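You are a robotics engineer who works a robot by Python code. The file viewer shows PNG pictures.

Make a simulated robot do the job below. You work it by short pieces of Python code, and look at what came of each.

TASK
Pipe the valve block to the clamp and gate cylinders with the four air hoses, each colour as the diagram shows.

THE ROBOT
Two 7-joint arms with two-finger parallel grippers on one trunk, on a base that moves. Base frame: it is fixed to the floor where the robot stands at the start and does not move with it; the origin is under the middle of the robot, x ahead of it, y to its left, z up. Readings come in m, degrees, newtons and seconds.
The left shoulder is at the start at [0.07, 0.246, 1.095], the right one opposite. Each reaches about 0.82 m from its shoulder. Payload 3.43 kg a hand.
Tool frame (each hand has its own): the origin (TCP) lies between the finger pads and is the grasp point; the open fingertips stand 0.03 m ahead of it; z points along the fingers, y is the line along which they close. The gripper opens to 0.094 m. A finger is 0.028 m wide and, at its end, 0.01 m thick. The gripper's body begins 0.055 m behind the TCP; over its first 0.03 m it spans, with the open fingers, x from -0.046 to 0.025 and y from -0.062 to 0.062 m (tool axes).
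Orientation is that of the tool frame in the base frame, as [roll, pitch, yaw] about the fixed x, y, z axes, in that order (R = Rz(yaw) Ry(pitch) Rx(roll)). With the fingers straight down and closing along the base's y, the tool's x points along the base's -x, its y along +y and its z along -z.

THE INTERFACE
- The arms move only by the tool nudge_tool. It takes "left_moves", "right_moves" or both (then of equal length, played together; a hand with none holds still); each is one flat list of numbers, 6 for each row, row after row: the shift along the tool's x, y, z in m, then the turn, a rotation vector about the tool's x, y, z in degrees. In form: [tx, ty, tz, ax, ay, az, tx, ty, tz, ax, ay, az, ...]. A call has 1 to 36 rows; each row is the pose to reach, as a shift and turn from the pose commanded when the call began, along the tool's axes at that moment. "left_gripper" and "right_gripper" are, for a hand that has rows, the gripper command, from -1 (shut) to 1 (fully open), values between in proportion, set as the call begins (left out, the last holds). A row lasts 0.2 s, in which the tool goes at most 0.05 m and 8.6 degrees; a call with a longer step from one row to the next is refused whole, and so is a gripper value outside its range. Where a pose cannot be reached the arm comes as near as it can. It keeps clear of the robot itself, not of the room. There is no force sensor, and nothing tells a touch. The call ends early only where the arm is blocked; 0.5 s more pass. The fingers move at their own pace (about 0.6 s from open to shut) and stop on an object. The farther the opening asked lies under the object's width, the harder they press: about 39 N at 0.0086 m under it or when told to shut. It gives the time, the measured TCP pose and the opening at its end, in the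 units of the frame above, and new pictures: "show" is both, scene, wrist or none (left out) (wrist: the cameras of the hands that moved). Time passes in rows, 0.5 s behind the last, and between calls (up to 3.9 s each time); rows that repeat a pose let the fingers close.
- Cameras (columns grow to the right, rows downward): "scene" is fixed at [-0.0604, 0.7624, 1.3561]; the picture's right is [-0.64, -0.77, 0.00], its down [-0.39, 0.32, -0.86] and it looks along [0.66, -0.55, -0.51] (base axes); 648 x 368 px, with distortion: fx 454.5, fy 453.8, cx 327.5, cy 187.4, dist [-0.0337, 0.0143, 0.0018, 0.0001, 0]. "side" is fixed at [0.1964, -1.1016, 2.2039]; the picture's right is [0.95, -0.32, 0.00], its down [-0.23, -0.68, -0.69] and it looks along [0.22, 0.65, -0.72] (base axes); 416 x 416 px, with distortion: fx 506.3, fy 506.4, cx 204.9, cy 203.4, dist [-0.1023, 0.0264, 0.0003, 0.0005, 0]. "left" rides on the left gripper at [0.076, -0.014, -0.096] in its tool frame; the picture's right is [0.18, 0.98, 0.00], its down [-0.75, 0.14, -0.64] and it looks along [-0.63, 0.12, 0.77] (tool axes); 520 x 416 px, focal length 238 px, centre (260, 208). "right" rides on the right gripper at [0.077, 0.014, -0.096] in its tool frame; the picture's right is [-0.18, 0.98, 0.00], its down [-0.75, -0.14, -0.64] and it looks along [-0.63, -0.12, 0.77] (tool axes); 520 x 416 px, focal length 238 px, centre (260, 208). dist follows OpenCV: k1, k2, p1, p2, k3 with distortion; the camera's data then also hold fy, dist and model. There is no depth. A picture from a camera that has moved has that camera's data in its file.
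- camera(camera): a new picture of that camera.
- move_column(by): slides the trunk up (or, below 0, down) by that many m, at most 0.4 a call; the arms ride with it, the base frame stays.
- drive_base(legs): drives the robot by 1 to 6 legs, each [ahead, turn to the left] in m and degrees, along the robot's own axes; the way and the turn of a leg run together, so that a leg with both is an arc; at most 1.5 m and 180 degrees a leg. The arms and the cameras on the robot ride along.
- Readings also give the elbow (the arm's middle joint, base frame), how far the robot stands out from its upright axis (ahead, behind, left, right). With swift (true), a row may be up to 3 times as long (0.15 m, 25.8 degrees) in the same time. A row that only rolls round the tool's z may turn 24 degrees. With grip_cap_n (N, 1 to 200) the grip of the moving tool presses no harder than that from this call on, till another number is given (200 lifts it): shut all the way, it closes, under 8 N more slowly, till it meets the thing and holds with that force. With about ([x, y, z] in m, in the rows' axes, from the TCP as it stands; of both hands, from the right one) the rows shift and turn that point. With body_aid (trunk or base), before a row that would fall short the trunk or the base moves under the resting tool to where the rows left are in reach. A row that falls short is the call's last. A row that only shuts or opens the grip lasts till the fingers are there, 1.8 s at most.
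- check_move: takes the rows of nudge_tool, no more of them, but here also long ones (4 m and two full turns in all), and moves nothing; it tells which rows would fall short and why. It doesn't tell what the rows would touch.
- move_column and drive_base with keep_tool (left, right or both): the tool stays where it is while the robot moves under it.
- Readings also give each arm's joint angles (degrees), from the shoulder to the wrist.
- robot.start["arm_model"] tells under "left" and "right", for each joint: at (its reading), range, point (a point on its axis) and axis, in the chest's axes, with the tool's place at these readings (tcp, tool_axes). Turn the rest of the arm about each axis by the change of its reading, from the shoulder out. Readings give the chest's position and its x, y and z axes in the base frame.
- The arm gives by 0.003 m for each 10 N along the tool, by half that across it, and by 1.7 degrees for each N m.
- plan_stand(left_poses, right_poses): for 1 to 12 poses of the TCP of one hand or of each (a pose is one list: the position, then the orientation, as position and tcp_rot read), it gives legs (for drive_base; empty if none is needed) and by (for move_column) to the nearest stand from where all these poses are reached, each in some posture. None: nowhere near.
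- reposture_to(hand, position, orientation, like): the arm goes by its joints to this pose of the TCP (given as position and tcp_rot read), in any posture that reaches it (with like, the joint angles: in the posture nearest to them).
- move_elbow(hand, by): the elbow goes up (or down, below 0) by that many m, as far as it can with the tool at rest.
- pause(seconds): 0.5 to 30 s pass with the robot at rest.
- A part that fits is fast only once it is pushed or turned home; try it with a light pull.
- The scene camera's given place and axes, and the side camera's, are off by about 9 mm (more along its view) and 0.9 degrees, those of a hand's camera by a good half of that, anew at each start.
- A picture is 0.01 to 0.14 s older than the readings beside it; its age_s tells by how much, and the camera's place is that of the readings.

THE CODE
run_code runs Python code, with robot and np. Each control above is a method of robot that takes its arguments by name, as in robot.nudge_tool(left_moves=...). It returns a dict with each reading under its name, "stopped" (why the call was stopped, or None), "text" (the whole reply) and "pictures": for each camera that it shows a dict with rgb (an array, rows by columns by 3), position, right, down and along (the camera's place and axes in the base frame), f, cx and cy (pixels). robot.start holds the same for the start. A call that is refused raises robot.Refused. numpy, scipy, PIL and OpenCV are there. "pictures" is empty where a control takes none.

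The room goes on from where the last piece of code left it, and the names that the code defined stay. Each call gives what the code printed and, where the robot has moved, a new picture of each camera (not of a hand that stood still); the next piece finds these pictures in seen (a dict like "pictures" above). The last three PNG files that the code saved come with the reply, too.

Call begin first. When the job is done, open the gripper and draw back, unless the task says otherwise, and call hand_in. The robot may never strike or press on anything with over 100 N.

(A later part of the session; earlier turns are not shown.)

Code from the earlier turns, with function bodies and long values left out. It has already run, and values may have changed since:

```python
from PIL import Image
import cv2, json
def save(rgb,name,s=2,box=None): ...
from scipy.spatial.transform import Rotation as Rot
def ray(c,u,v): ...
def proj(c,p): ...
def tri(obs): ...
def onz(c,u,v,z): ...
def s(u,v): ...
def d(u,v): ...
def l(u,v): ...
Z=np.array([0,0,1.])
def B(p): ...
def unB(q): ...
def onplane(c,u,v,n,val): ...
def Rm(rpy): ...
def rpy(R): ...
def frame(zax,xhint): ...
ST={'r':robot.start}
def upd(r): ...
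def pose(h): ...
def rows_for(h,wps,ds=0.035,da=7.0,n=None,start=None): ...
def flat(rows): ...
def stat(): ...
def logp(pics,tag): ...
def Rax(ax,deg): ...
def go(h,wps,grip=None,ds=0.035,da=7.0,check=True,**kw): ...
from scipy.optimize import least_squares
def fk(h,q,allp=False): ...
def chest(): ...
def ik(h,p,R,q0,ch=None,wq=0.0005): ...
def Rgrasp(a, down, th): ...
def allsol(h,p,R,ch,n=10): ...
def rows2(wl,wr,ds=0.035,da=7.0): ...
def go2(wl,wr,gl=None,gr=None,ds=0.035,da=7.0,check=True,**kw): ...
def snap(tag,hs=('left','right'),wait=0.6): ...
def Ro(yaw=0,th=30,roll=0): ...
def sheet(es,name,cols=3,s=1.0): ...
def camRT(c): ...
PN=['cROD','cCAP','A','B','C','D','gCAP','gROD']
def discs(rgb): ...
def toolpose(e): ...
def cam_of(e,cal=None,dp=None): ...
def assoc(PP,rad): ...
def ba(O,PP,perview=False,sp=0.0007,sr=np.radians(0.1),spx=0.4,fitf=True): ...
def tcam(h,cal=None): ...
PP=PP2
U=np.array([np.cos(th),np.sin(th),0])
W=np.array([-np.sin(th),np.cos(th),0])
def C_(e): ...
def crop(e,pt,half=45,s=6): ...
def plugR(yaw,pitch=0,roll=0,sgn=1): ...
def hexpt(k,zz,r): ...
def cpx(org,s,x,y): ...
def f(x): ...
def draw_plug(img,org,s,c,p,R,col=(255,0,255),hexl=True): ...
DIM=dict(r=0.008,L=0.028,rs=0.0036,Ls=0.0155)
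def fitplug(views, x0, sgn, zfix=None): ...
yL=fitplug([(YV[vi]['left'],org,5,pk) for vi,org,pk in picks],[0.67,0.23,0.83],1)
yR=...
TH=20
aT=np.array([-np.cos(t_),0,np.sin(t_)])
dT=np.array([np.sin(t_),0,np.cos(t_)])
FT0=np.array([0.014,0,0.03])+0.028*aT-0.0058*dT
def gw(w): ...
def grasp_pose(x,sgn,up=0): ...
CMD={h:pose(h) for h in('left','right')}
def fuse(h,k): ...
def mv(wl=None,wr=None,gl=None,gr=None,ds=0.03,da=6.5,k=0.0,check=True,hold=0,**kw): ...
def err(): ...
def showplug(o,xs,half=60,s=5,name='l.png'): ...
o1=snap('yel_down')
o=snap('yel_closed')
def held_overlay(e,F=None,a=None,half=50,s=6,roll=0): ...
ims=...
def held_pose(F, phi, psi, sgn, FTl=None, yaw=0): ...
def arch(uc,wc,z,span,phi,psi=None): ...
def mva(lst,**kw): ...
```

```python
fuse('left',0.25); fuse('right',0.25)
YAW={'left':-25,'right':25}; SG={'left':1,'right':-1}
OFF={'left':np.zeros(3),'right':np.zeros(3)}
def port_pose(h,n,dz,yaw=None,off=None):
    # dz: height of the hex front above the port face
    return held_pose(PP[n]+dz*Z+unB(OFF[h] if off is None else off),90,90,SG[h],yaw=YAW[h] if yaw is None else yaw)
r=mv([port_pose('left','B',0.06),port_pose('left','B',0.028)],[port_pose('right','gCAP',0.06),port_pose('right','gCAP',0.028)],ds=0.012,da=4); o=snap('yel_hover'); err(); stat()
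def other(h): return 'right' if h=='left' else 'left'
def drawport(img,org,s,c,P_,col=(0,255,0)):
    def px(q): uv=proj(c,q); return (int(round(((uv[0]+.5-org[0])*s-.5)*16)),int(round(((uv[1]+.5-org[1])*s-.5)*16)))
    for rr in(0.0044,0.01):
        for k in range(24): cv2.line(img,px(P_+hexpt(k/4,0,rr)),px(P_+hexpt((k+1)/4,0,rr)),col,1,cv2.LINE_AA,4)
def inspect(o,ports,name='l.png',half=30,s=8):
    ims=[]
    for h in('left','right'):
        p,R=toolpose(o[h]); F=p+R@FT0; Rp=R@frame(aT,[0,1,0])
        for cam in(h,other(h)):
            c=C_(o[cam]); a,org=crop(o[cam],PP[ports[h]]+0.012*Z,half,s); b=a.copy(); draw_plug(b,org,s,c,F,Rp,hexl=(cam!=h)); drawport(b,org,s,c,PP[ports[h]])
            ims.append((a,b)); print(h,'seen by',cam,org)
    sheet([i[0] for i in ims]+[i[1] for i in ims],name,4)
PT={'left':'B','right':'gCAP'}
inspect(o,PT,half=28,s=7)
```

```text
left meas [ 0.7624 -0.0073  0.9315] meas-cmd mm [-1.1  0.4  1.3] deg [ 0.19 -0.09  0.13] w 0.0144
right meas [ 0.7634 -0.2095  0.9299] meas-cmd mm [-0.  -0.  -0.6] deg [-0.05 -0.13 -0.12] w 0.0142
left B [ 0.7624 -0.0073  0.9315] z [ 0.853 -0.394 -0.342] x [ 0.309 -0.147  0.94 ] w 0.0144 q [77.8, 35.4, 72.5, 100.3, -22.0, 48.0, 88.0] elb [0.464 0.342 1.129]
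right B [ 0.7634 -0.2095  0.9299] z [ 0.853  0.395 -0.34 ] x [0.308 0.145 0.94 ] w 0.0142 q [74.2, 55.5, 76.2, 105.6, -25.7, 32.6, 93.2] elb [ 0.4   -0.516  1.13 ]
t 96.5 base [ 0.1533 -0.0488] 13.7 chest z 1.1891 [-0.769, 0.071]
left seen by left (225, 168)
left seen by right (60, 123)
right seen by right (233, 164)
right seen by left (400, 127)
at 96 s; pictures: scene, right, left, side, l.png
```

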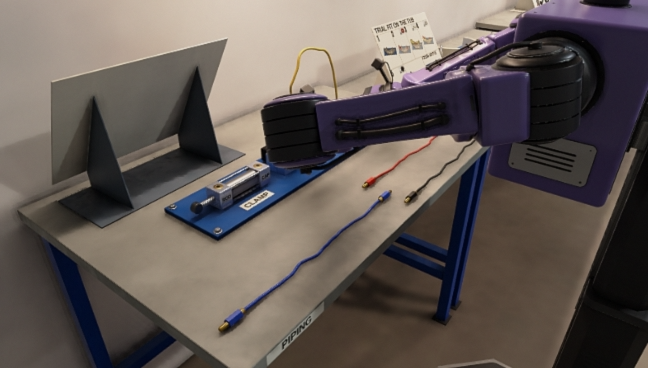

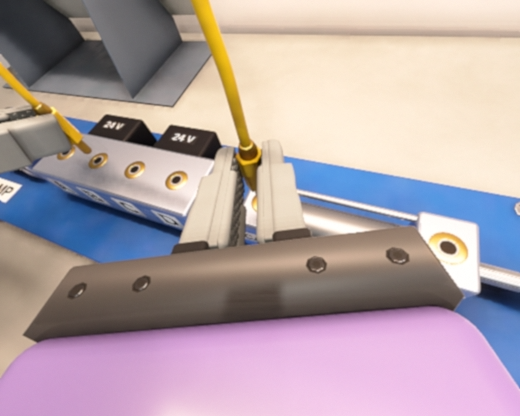

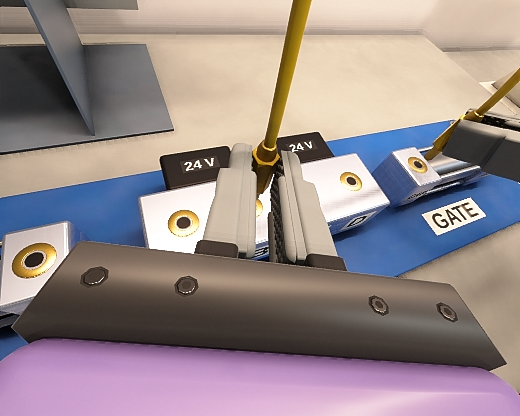

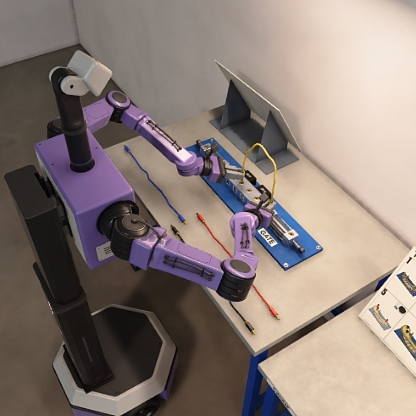

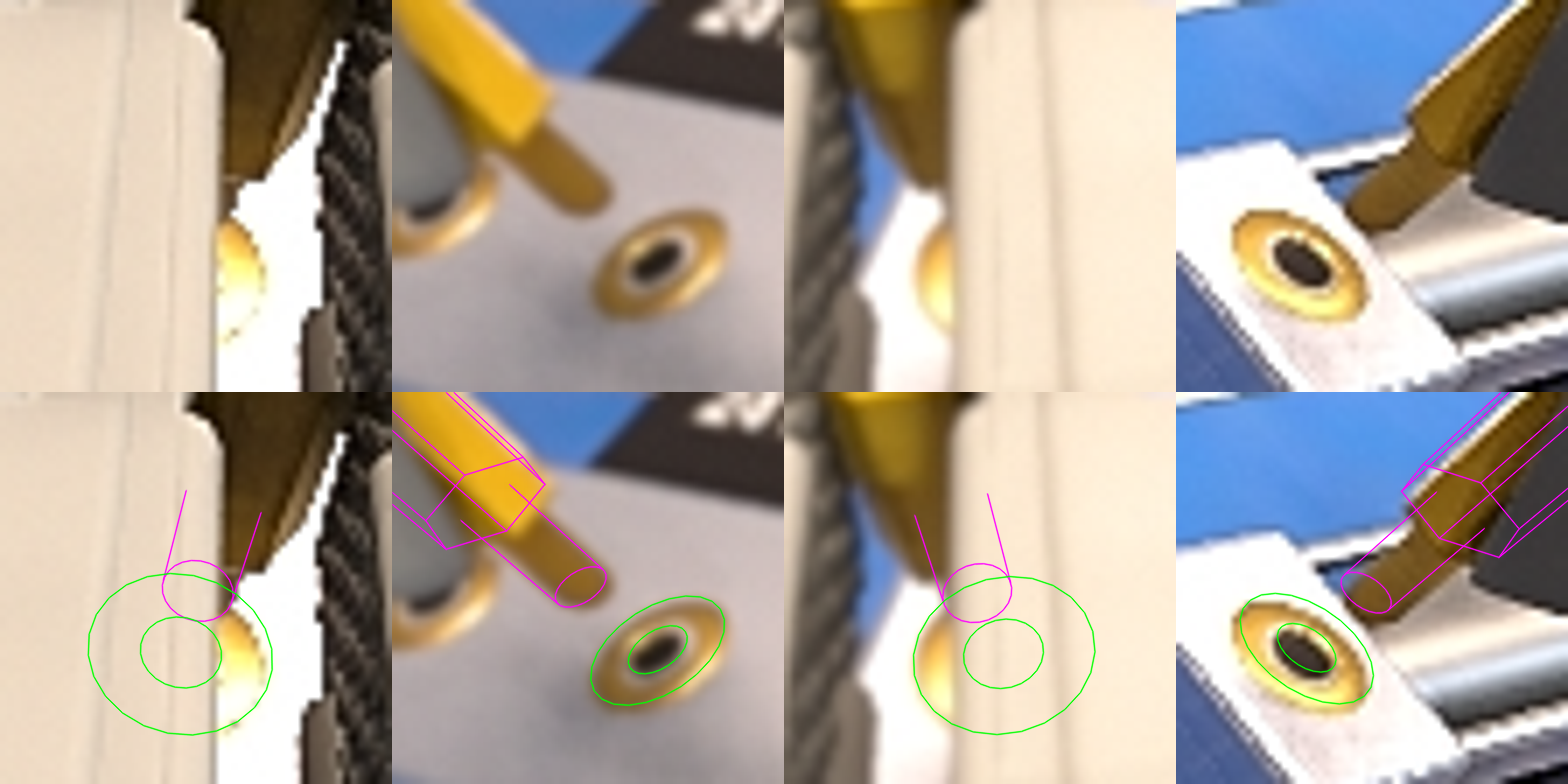

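```python
def refine(e,skip=(),verbose=True):
    e['tp']=toolpose(e); c=cam_of(e); M=[]
    for q in discs(e['c']['rgb']):
        uv={n:proj(c,PP[n]) for n in PN if n not in skip and (PP[n]-c['position'])@c['along']>0.05}
        n=min(uv,key=lambda n:np.hypot(*(uv[n]-q[:2])))
        if np.hypot(*(uv[n]-q[:2]))<4: M.append((n,np.array(q[:2])))
    def f(x):
        cc=cam_of(e,None,x); return np.concatenate([(proj(cc,PP[n])-uv)/0.2 for n,uv in M]+[x/np.array([0.0007]*3+[0.0012]*3)])
    s_=least_squares(f,np.zeros(6),x_scale=0.001,loss='soft_l1',f_scale=2); x=s_.x; p,R=e['tp']
    e['tp']=(p+x[:3],Rot.from_rotvec(x[3:]).as_matrix()@R)
    if verbose: print(e['cam'],[n for n,_ in M],'shift mm',(B(x[:3])*1000).round(1),'res',(s_.fun[:-6]*0.2).round(1))
FH={'left':FT0.copy(),'right':FT0.copy()}
def inspect(o,ports,name='l.png',half=20,s=14,dzc=0.012,skip=(),hs=('left','right')):
    for h in o: refine(o[h],skip)
    ims=[]
    for h in hs:
        p,R=o[h]['tp']; F=p+R@FH[h]; Rp=R@frame(aT,[0,1,0]); tip=F+Rp[:,2]*DIM['Ls']
        print(h,'tip-port mm',(B(tip-PP[ports[h]])*1000).round(1),'F-port',(B(F-PP[ports[h]])*1000).round(1),'axis',B(Rp[:,2]).round(3))
        cam=other(h); c=C_(o[cam]); a,org=crop(o[cam],PP[ports[h]]+dzc*Z,half,s); b=a.copy(); draw_plug(b,org,s,c,F,Rp); drawport(b,org,s,c,PP[ports[h]])
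        q0=proj(c,F); print('  seen by',cam,org,'crop px per mm: along tool fwd',((proj(c,F+R@dT*0.001)-q0)*s).round(1),'down',((proj(c,F-Z*0.001)-q0)*s).round(1),'tool y',((proj(c,F+R[:,1]*0.001)-q0)*s).round(1))
        ims.append((a,b))
    sheet([i[0] for i in ims]+[i[1] for i in ims],name,len(hs))
inspect(o,PT,half=24,s=13)
```

```text
left ['gCAP', 'D', 'A'] shift mm [ 0.8 -1.6 -0.1] res [ 0.  -0.2 -0.1  0.1  0.1  0. ]
right ['B', 'C', 'D'] shift mm [0.4 0.3 0.2] res [ 0.1 -0.1  0.   0.  -0.1  0. ]
left tip-port mm [ 0.4 -1.2 13.2] F-port [ 0.3 -1.2 28.7] axis [ 0.002  0.004 -1.   ]
  seen by right (64, 128) crop px per mm: along tool fwd [13.1 -8.6] down [12.  10.7] tool y [4.9 6.5]
right tip-port mm [ 0.4  1.4 12. ] F-port [ 0.4  1.4 27.5] axis [ 0.001 -0.001 -1.   ]
  seen by left (403, 132) crop px per mm: along tool fwd [-13.   -8.8] down [-12.   10.5] tool y [ 4.9 -6.4]
at 96 s; pictures: l.png
```

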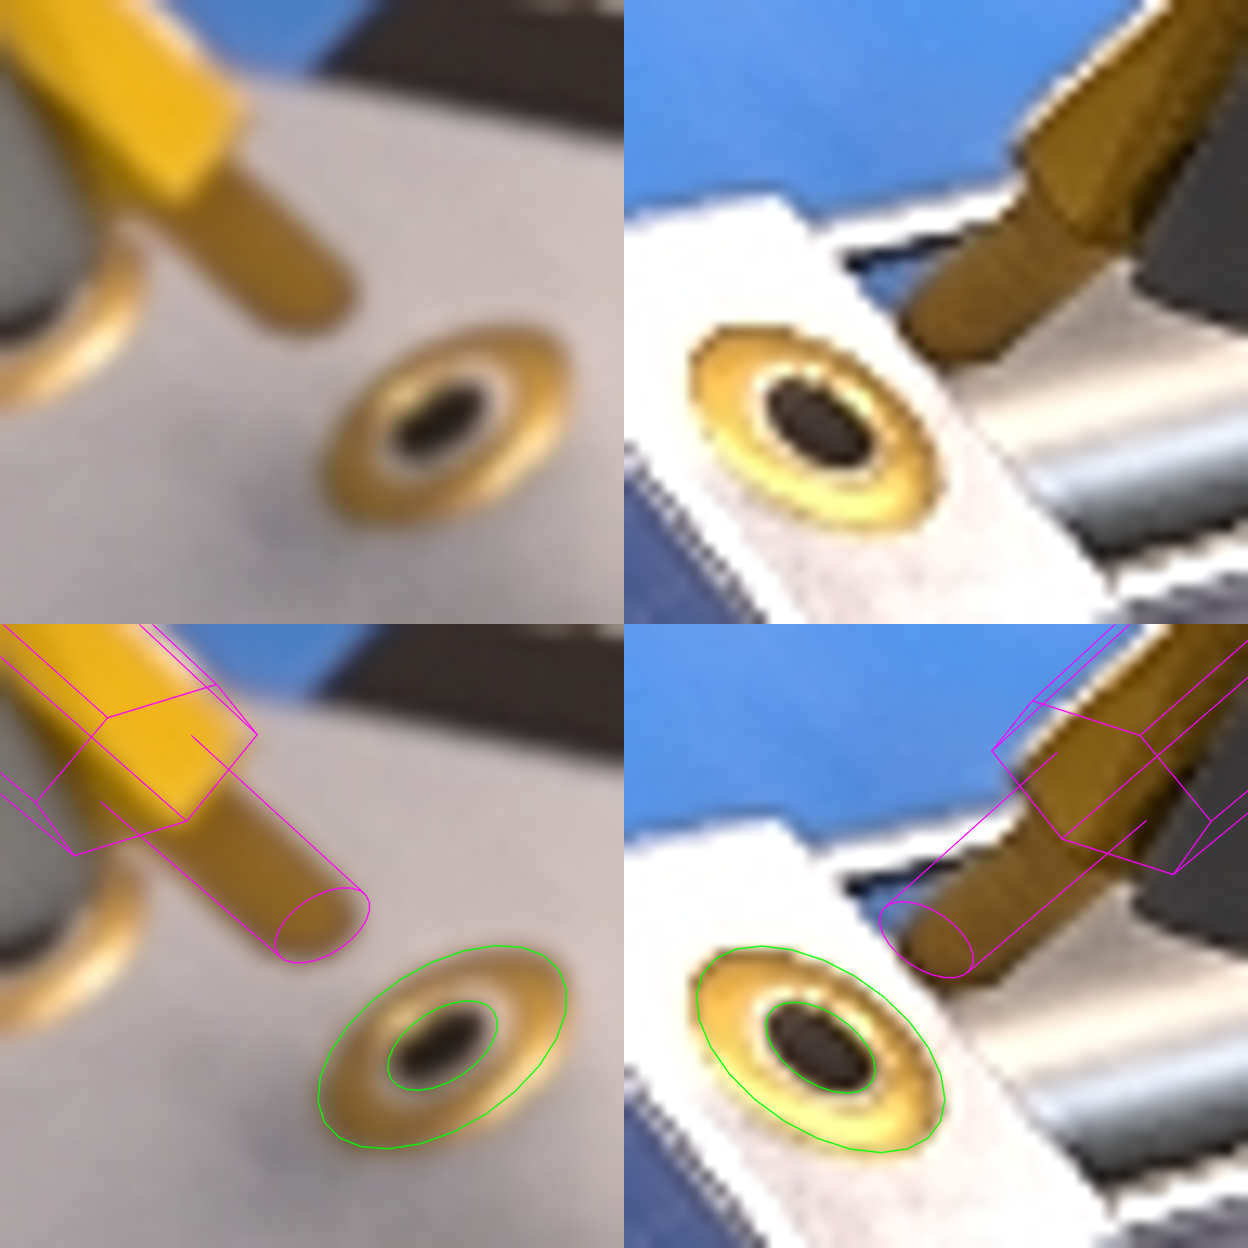

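```python
FH['left']=FT0-0.0004*dT; FH['right']=FT0-0.0013*dT+0.0003*aT
def tiperr(o,h,n):
    p,R=o[h]['tp']; return B(p+R@(FH[h]+aT*DIM['Ls'])-PP[n])
def correct(o,ports,gain=1.0,hs=('left','right')):
    for h in hs:
        e=tiperr(o,h,ports[h]); OFF[h][:2]-=gain*e[:2]; print(h,'OFF',OFF[h]*1000)
def at(dl,dr=None,**kw):
    dr=dl if dr is None else dr
    kw.setdefault('ds',0.004)
    return mv([port_pose('left',PT['left'],dl)],[port_pose('right',PT['right'],dr)],**kw)
correct(o,PT); at(0.0185); o=snap('yel_h2'); err(); inspect(o,PT,half=24,s=13,dzc=0.008)
```

```text
left OFF [0.0068 1.0237 0.    ]
right OFF [ 0.779  -0.8438  0.    ]
left meas [ 0.7643 -0.0056  0.9223] meas-cmd mm [0.8 1.1 1.6] deg [ 0.19 -0.09  0.13] w 0.0144
right meas [ 0.7642 -0.2084  0.92  ] meas-cmd mm [ 0.  2. -1.] deg [-0.12 -0.06 -0.21] w 0.0142
left ['D', 'A'] shift mm [-0.1 -1.2 -0.4] res [-0.   0.1  0.1 -0. ]
right ['C', 'D'] shift mm [0.7 0.1 0.6] res [-0.  -0.1  0.  -0. ]
left tip-port mm [0.2 0.7 3.5] F-port [ 0.2  0.7 19. ] axis [ 0.001  0.003 -1.   ]
  seen by right (58, 124) crop px per mm: along tool fwd [13.1 -8.6] down [12.1 10.6] tool y [4.8 6.5]
right tip-port mm [ 0.2 -0.3  2.4] F-port [ 0.2 -0.2 17.9] axis [ 0.002 -0.001 -1.   ]
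  seen by left (409, 128) crop px per mm: along tool fwd [-13.   -8.8] down [-12.1  10.4] tool y [ 4.8 -6.4]
at 98 s; pictures: scene, right, left, side, l.png
```

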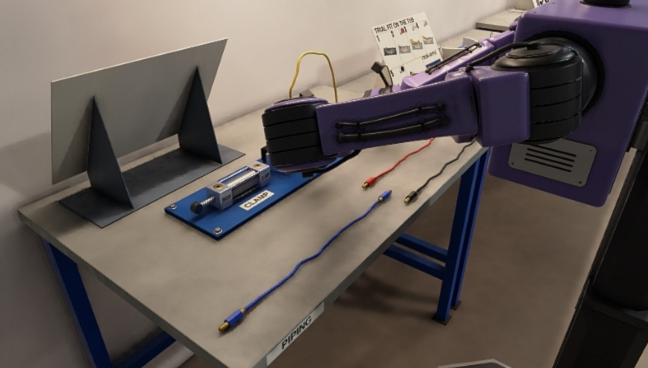

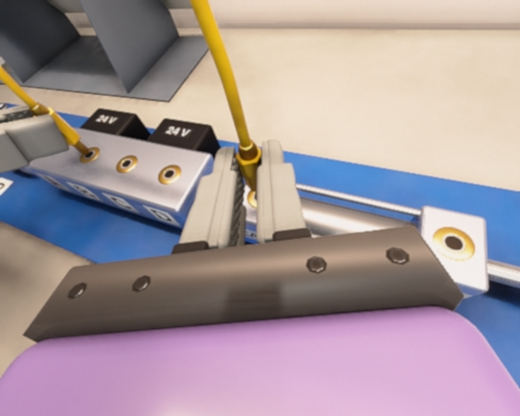

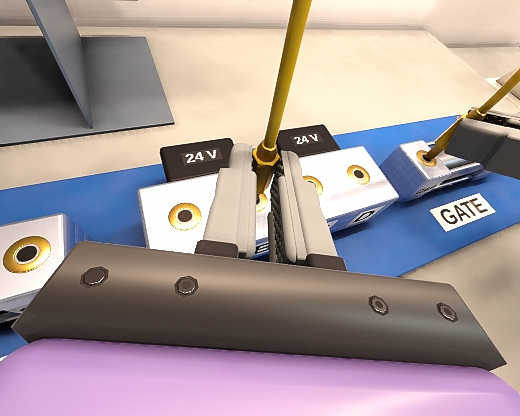

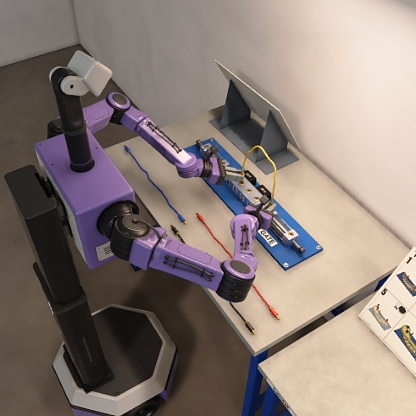

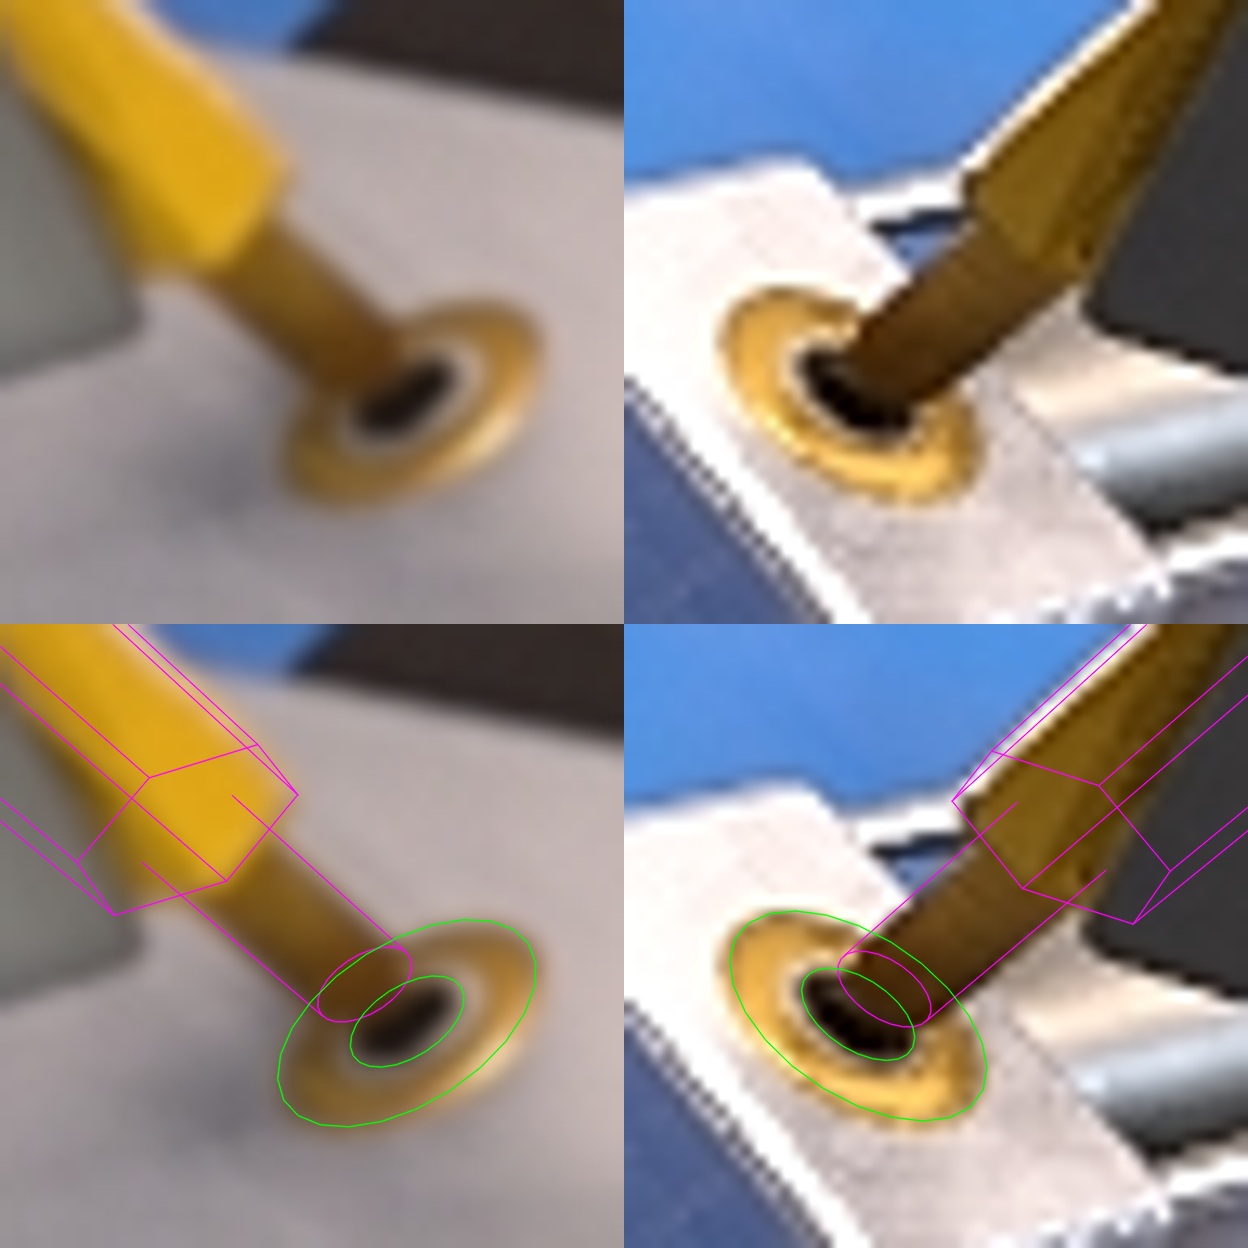

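```python
FH['right']=FH['right']-0.0003*dT
correct(o,PT,0.5); at(0.0105,0.011,ds=0.002); o=snap('yel_in1'); err(); inspect(o,PT,half=24,s=13,dzc=0.006)
```

```text
left OFF [-0.1085  0.6645  0.    ]
right OFF [ 0.8071 -0.6469  0.    ]
left meas [ 0.7637 -0.0066  0.9153] meas-cmd mm [0.3 0.5 2.6] deg [ 0.16 -0.3   0.32] w 0.0144
right meas [ 0.7654 -0.207   0.9136] meas-cmd mm [1.2 3.1 0.1] deg [ 0.   -0.33 -0.21] w 0.0142
left ['D', 'C', 'A'] shift mm [ 0.4 -1.4 -1.2] res [ 0.  -0.1 -0.2  0.3  0.1 -0.2]
right ['C', 'D'] shift mm [ 0.1 -0.6 -0.3] res [-0.  -0.1  0.1  0.1]
left tip-port mm [ 0.  -0.1 -3.7] F-port [-0.1 -0.1 11.8] axis [ 0.005  0.003 -1.   ]
  seen by right (55, 121) crop px per mm: along tool fwd [13.1 -8.6] down [12.  10.6] tool y [4.9 6.5]
right tip-port mm [ 0.4  1.2 -4.5] F-port [ 0.3  1.2 11. ] axis [ 0.007  0.001 -1.   ]
  seen by left (413, 124) crop px per mm: along tool fwd [-13.   -8.8] down [-12.   10.5] tool y [ 4.8 -6.4]
at 100 s; pictures: scene, right, left, side, l.png
```

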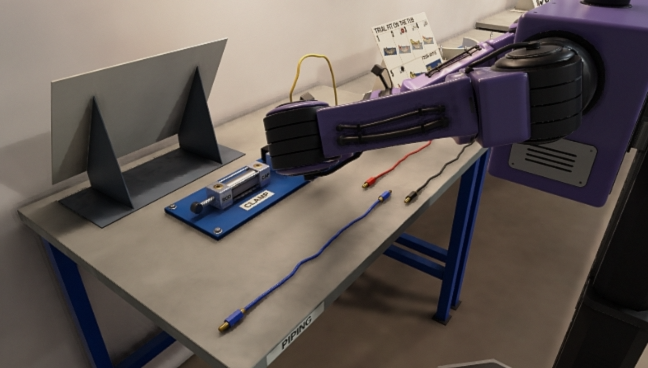

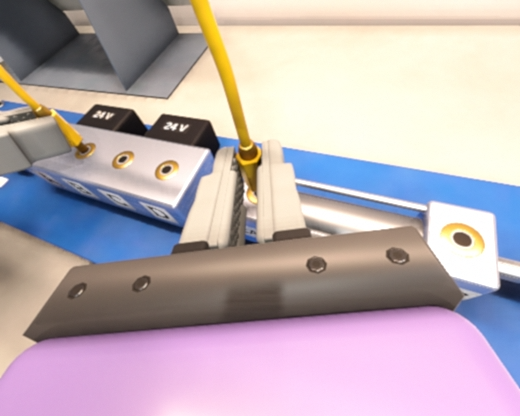

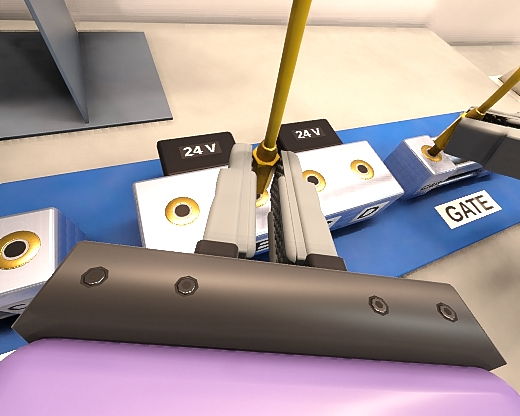

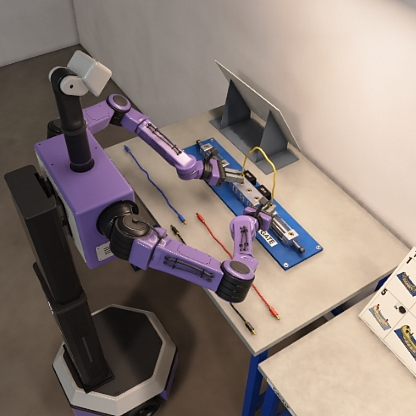

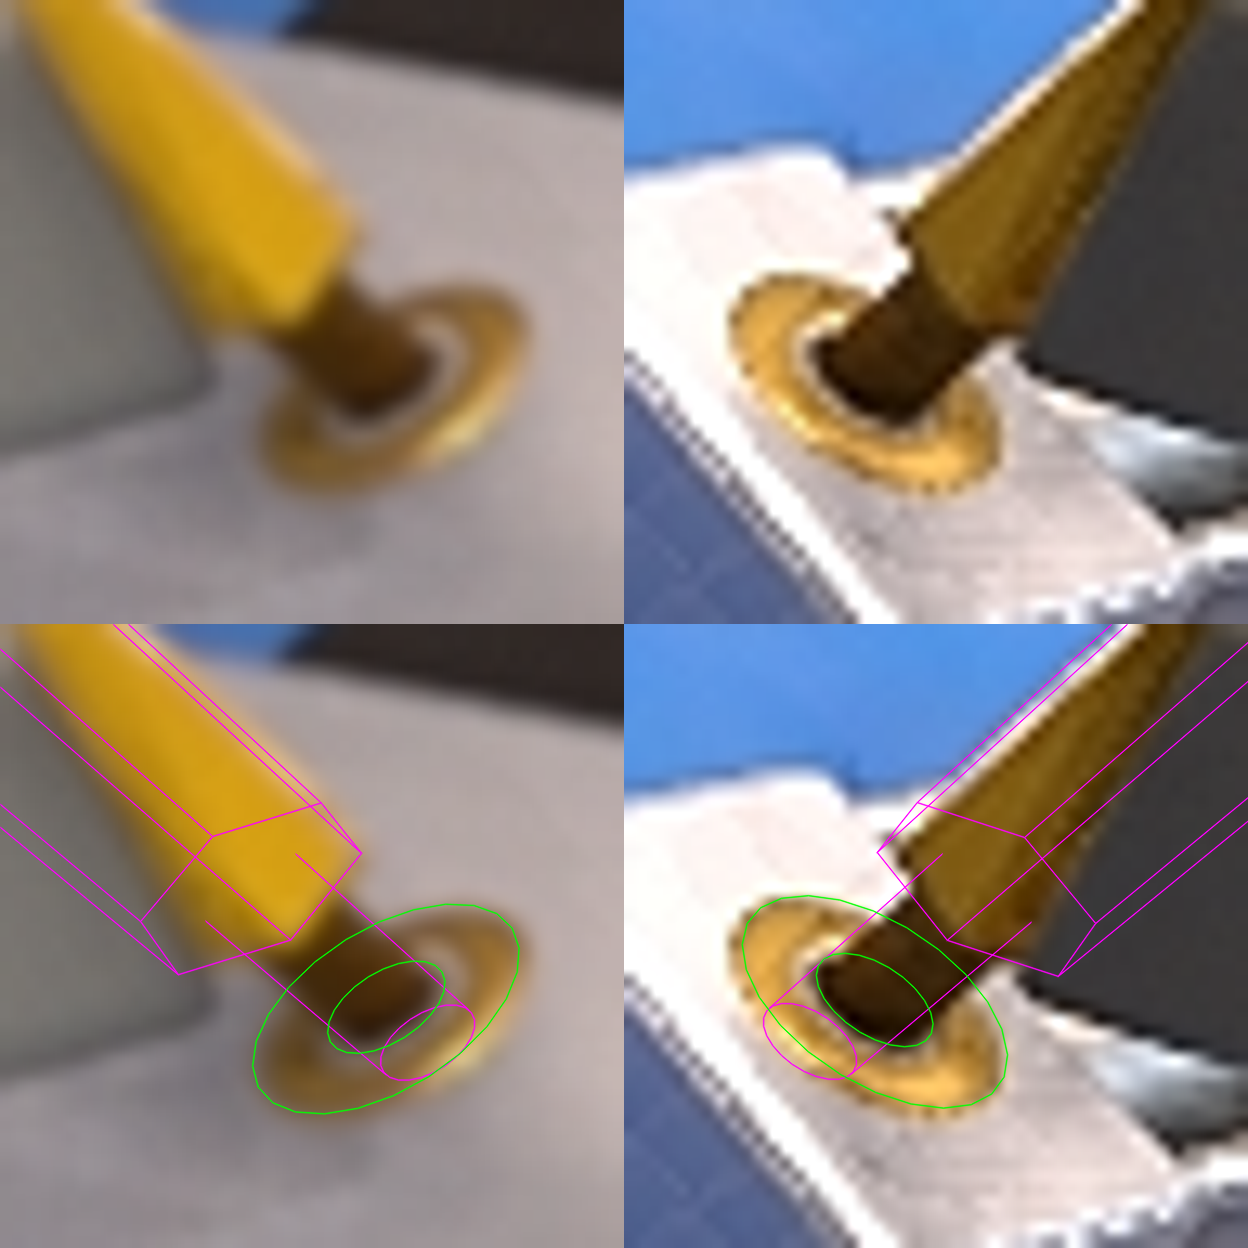

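```python
at(0.006,0.0065,ds=0.002); err()
at(0.0015,0.0025,ds=0.002); o=snap('yel_in2'); err(); inspect(o,PT,half=24,s=13,dzc=0.006)
```

```text
left meas [ 0.7634 -0.0069  0.9109] meas-cmd mm [0.  0.1 2.7] deg [-0.28 -0.2   0.2 ] w 0.0144
right meas [ 0.7663 -0.2098  0.9111] meas-cmd mm [2.1 0.4 2.1] deg [ 0.   -0.33 -0.11] w 0.0142
left meas [ 0.7624 -0.0059  0.9079] meas-cmd mm [-1.   1.2  4.2] deg [-0.37 -0.49 -0.01] w 0.0144
right meas [ 0.765  -0.2092  0.9087] meas-cmd mm [0.8 1.  3.7] deg [ 0.22 -0.56  0.17] w 0.0142
left ['D', 'C', 'A'] shift mm [ 0.8 -1.6 -0.4] res [-0.   0.  -0.  -0.   0.1  0. ]
right ['C', 'D'] shift mm [0.1 0.6 0.4] res [ 0.1 -0.1 -0.1  0.1]
left tip-port mm [ 0.1 -0.1 -9.4] F-port [-0.1 -0.   6.1] axis [ 0.01  -0.006 -1.   ]
  seen by right (51, 117) crop px per mm: along tool fwd [12.9 -8.6] down [11.9 10.6] tool y [4.7 6.4]
right tip-port mm [ 0.3  0.4 -9.3] F-port [0.1 0.4 6.2] axis [ 0.01   0.004 -1.   ]
  seen by left (417, 120) crop px per mm: along tool fwd [-12.9  -8.8] down [-12.   10.5] tool y [ 4.6 -6.3]
at 103 s; pictures: scene, right, left, side, l.png
```

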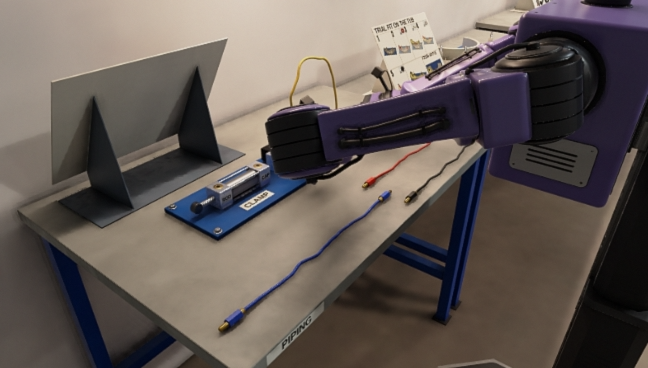

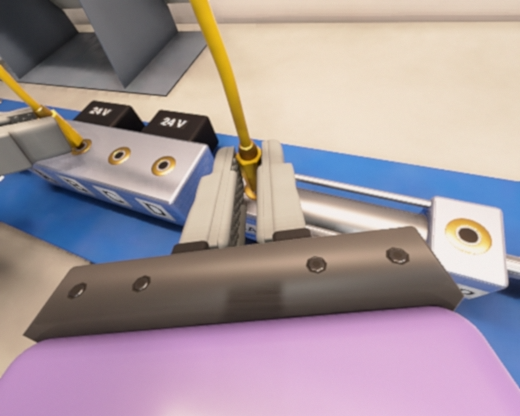

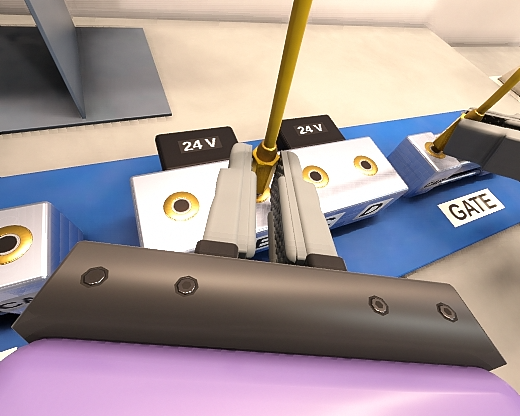

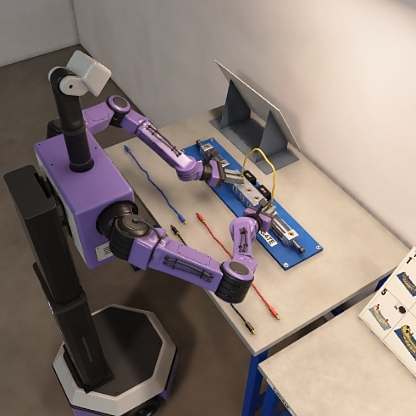

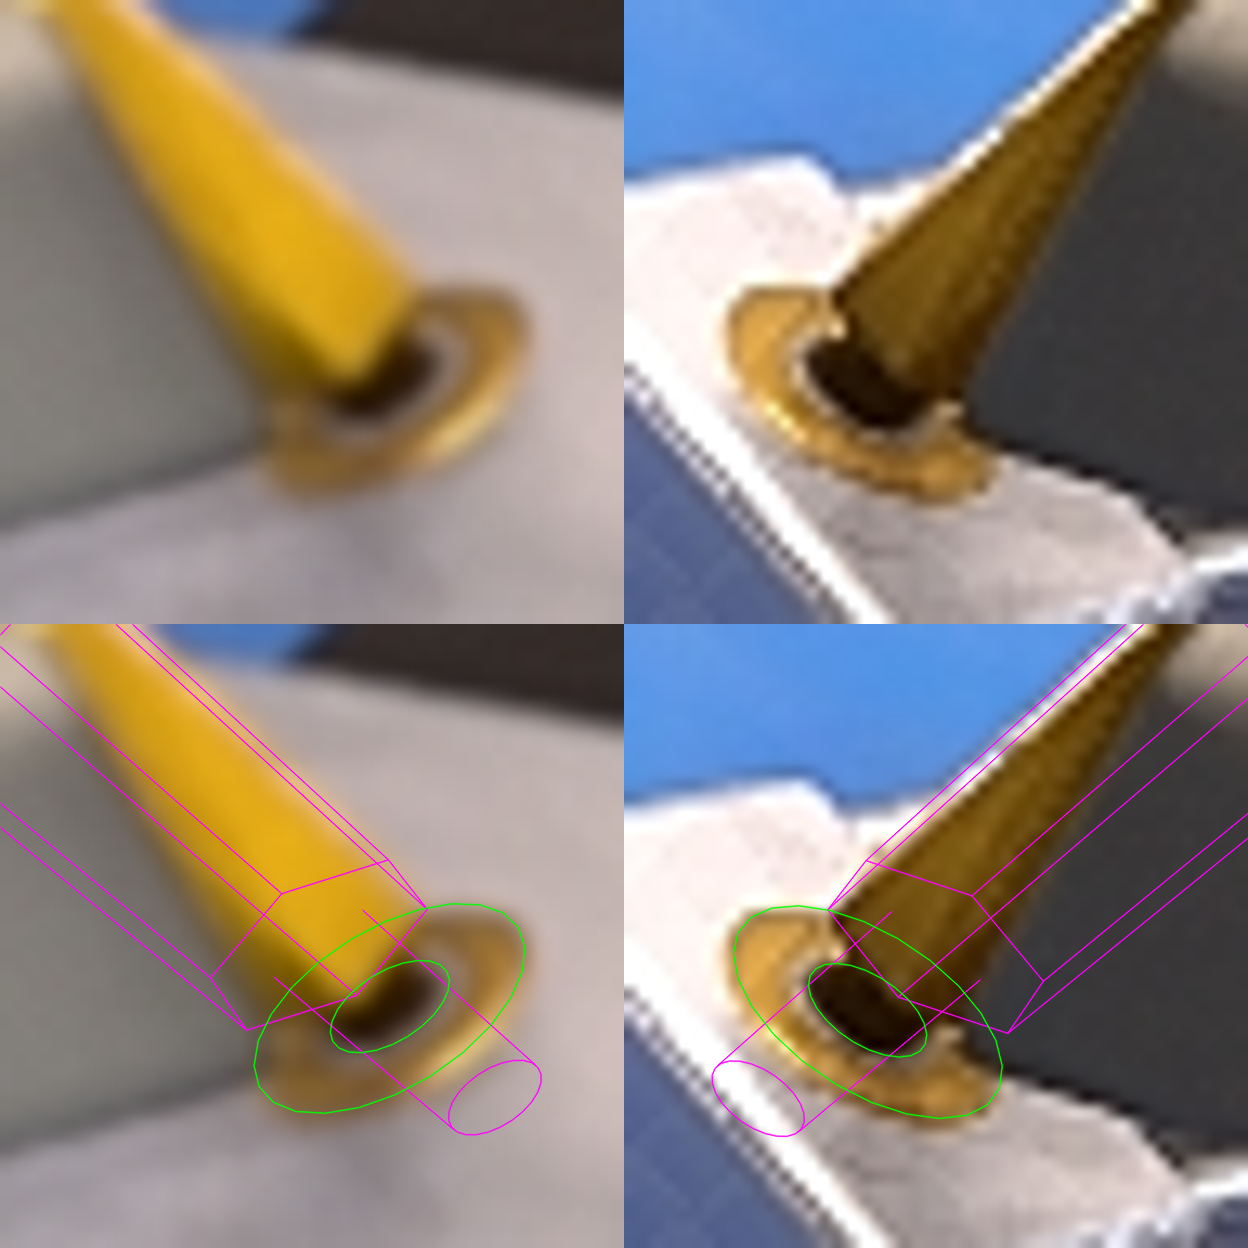

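```python
at(-0.0015,-0.0005,ds=0.0015); o=snap('yel_in3'); err(); inspect(o,PT,half=24,s=13,dzc=0.006); print(ST['r']['chest axes'],ST['r']['chest position'])
```

```text
left meas [ 0.763  -0.0068  0.9064] meas-cmd mm [-0.3  0.3  5.7] deg [-0.44 -0.79  0.38] w 0.0144
right meas [ 0.7642 -0.2087  0.9077] meas-cmd mm [0.  1.5 5.7] deg [ 0.29 -1.08  0.  ] w 0.0142
left ['D', 'C', 'A'] shift mm [ 0.3 -1.4  0.1] res [ 0.   0.  -0.  -0.   0.1 -0. ]
right ['C', 'D'] shift mm [ 0.4 -0.  -0.1] res [ 0.1  0.  -0.1 -0.1]
left tip-port mm [  0.1  -0.1 -10.6] F-port [-0.1 -0.   4.9] axis [ 0.014 -0.008 -1.   ]
  seen by right (51, 117) crop px per mm: along tool fwd [12.9 -8.6] down [11.8 10.6] tool y [4.7 6.3]
right tip-port mm [  0.    0.3 -10.2] F-port [-0.3  0.3  5.3] axis [ 0.017  0.005 -1.   ]
  seen by left (418, 120) crop px per mm: along tool fwd [-12.8  -8.9] down [-12.   10.6] tool y [ 4.6 -6.3]
[[0.9721, 0.2346, 0.0022], [-0.2346, 0.9721, -0.0006], [-0.0022, 0.0001, 1.0]] [0.157, -0.0137, 1.1906]
at 104 s; pictures: scene, side, l.png
```

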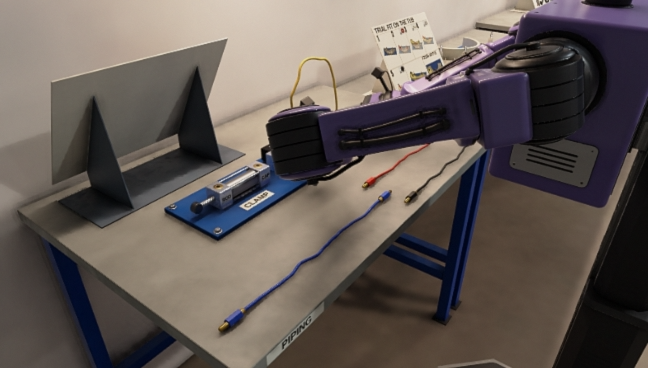

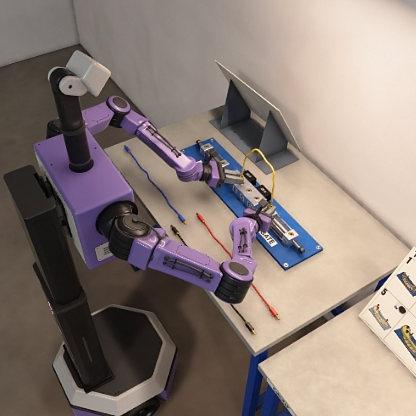

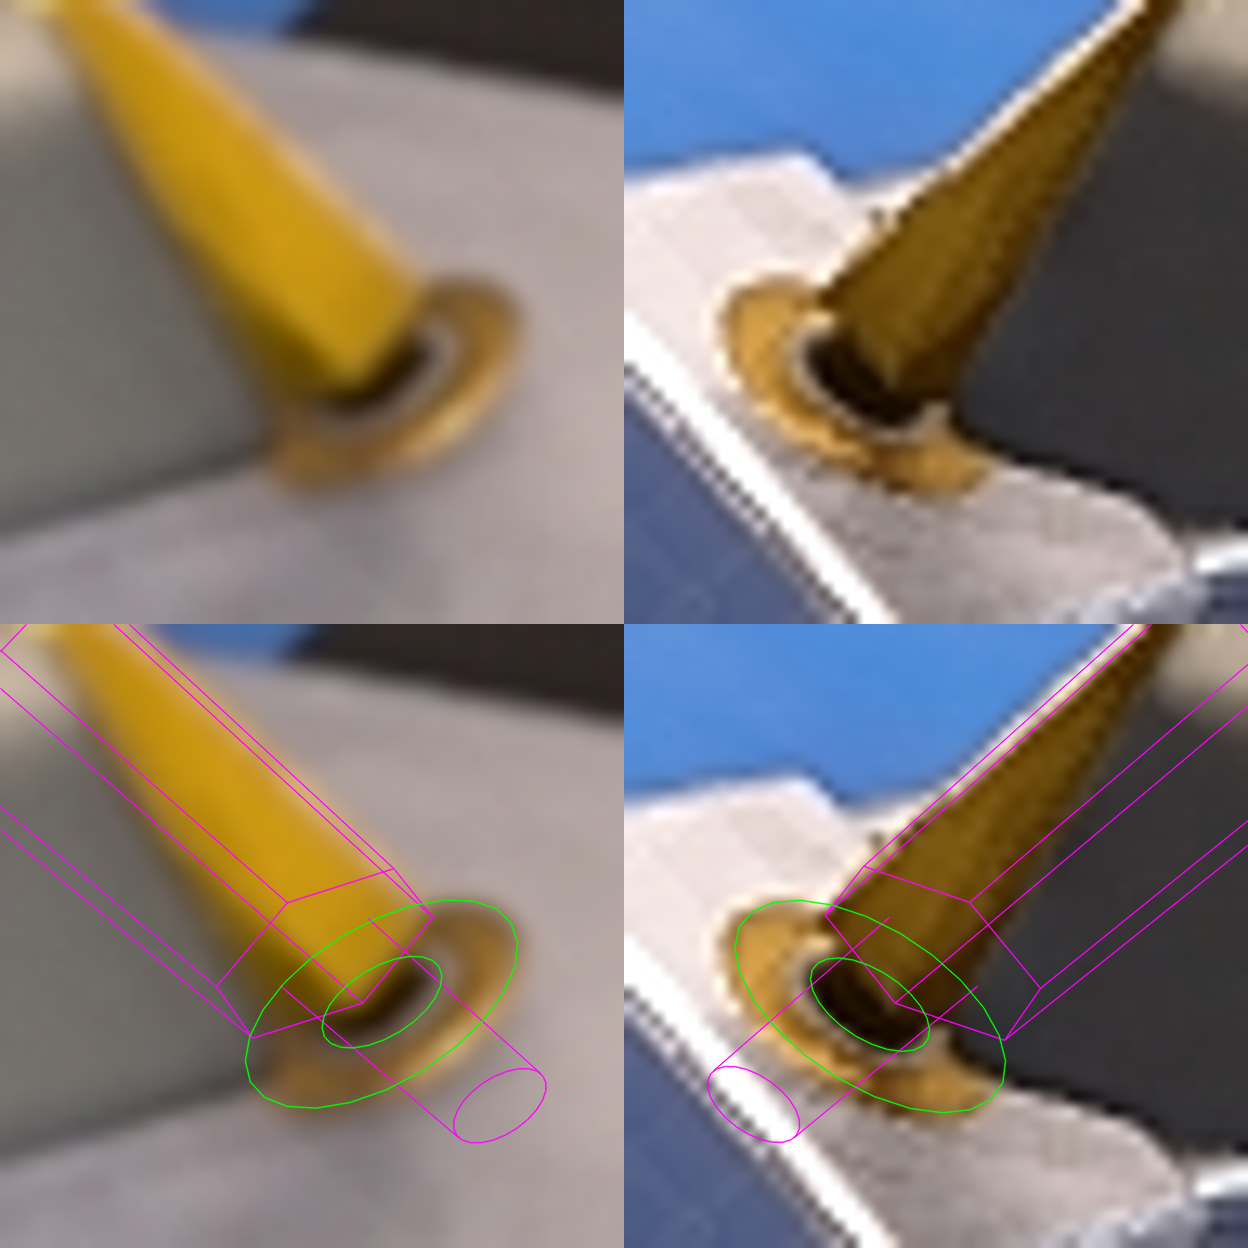

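```python
at(-0.0045,-0.0035,ds=0.0015); o=snap('yel_in4'); err(); inspect(o,PT,half=24,s=13,dzc=0.006); print(ST['r']['chest axes'],ST['r']['chest position'])
```

```text
left meas [ 0.7619 -0.0063  0.9068] meas-cmd mm [-1.5  0.8  9.1] deg [-0.58 -1.17  0.17] w 0.0144
right meas [ 0.7651 -0.2085  0.9075] meas-cmd mm [0.9 1.7 8.5] deg [ 0.3  -1.18 -0.09] w 0.0142
left ['D', 'C', 'A'] shift mm [ 0.4 -1.2 -1.3] res [-0.1 -0.  -0.   0.   0.1  0. ]
right ['C', 'D'] shift mm [-0.5  0.  -0.5] res [ 0.1 -0.1 -0.1  0.1]
left tip-port mm [  0.1  -0.1 -11.2] F-port [-0.3  0.   4.3] axis [ 0.02 -0.01 -1.  ]
  seen by right (50, 116) crop px per mm: along tool fwd [12.9 -8.7] down [11.8 10.6] tool y [4.7 6.3]
right tip-port mm [  0.2   0.6 -10.9] F-port [-0.1  0.5  4.6] axis [ 0.021  0.005 -1.   ]
  seen by left (418, 120) crop px per mm: along tool fwd [-12.8  -8.9] down [-11.9  10.6] tool y [ 4.6 -6.3]
[[0.9721, 0.2346, 0.0026], [-0.2346, 0.9721, -0.0005], [-0.0027, -0.0001, 1.0]] [0.1551, -0.0125, 1.191]
at 106 s; pictures: scene, side, l.png
```

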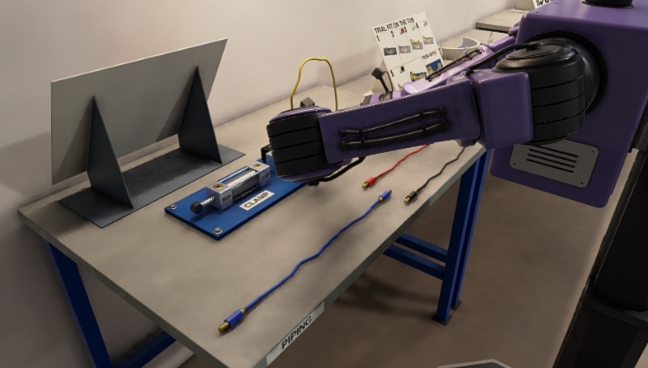

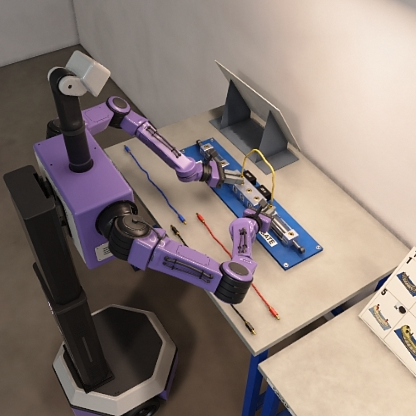

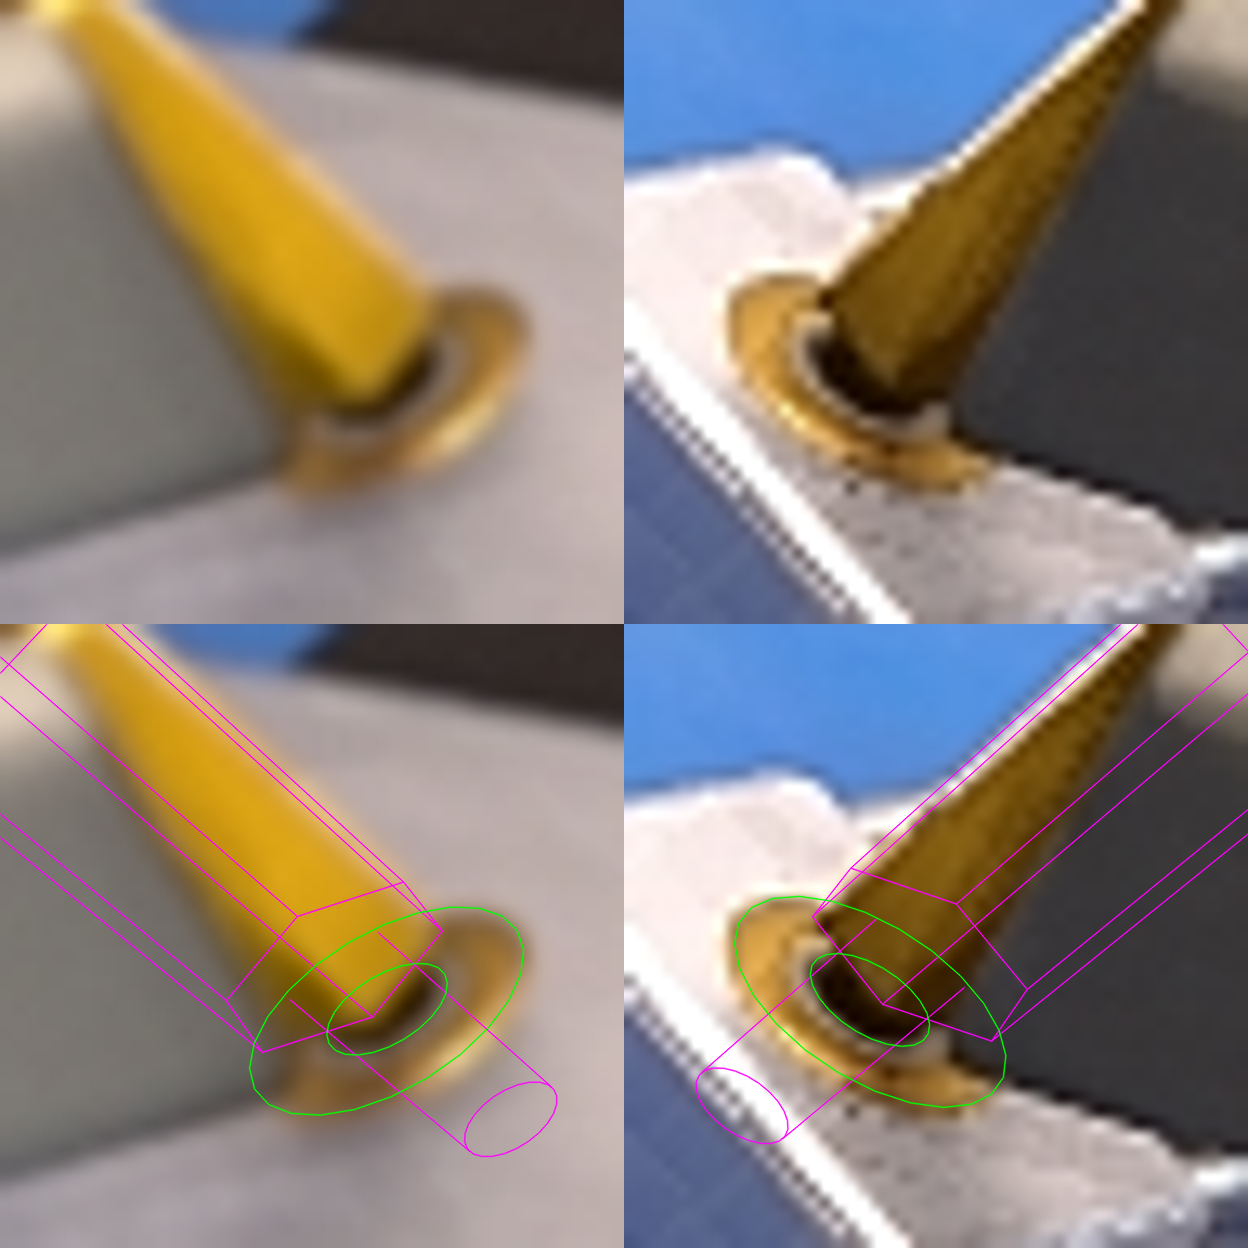

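```python
at(-0.0075,-0.0065,ds=0.0015); o=snap('yel_in5'); err(); inspect(o,PT,half=24,s=13,dzc=0.006); print(ST['r']['chest axes'],ST['r']['chest position'])
```

```text
left meas [ 0.7634 -0.0074  0.9015] meas-cmd mm [ 0.  -0.3  6.8] deg [-0.45 -0.89  0.37] w 0.0144
right meas [ 0.7639 -0.2092  0.9023] meas-cmd mm [-0.3  0.9  6.3] deg [ 0.26 -1.09 -0.09] w 0.0142
left ['D', 'C', 'cCAP'] shift mm [-0.8  0.5  1.2] res [-0.2  0.   0.3 -0.1 -0.   0.1]
right ['C', 'D'] shift mm [0.3 0.6 0.4] res [ 0.1 -0.  -0.1 -0. ]
left tip-port mm [ -0.9   1.4 -13.9] F-port [-1.2  1.5  1.6] axis [ 0.016 -0.007 -1.   ]
  seen by right (46, 112) crop px per mm: along tool fwd [13.  -8.7] down [12.  10.7] tool y [4.7 6.3]
right tip-port mm [  0.1   0.2 -15.1] F-port [-0.2  0.1  0.4] axis [ 0.019  0.004 -1.   ]
  seen by left (422, 116) crop px per mm: along tool fwd [-12.7  -8.8] down [-11.8  10.5] tool y [ 4.7 -6.2]
[[0.9721, 0.2347, 0.0025], [-0.2347, 0.9721, -0.0007], [-0.0026, 0.0001, 1.0]] [0.1551, -0.0123, 1.191]
at 107 s; pictures: scene, right, left, side, l.png
```

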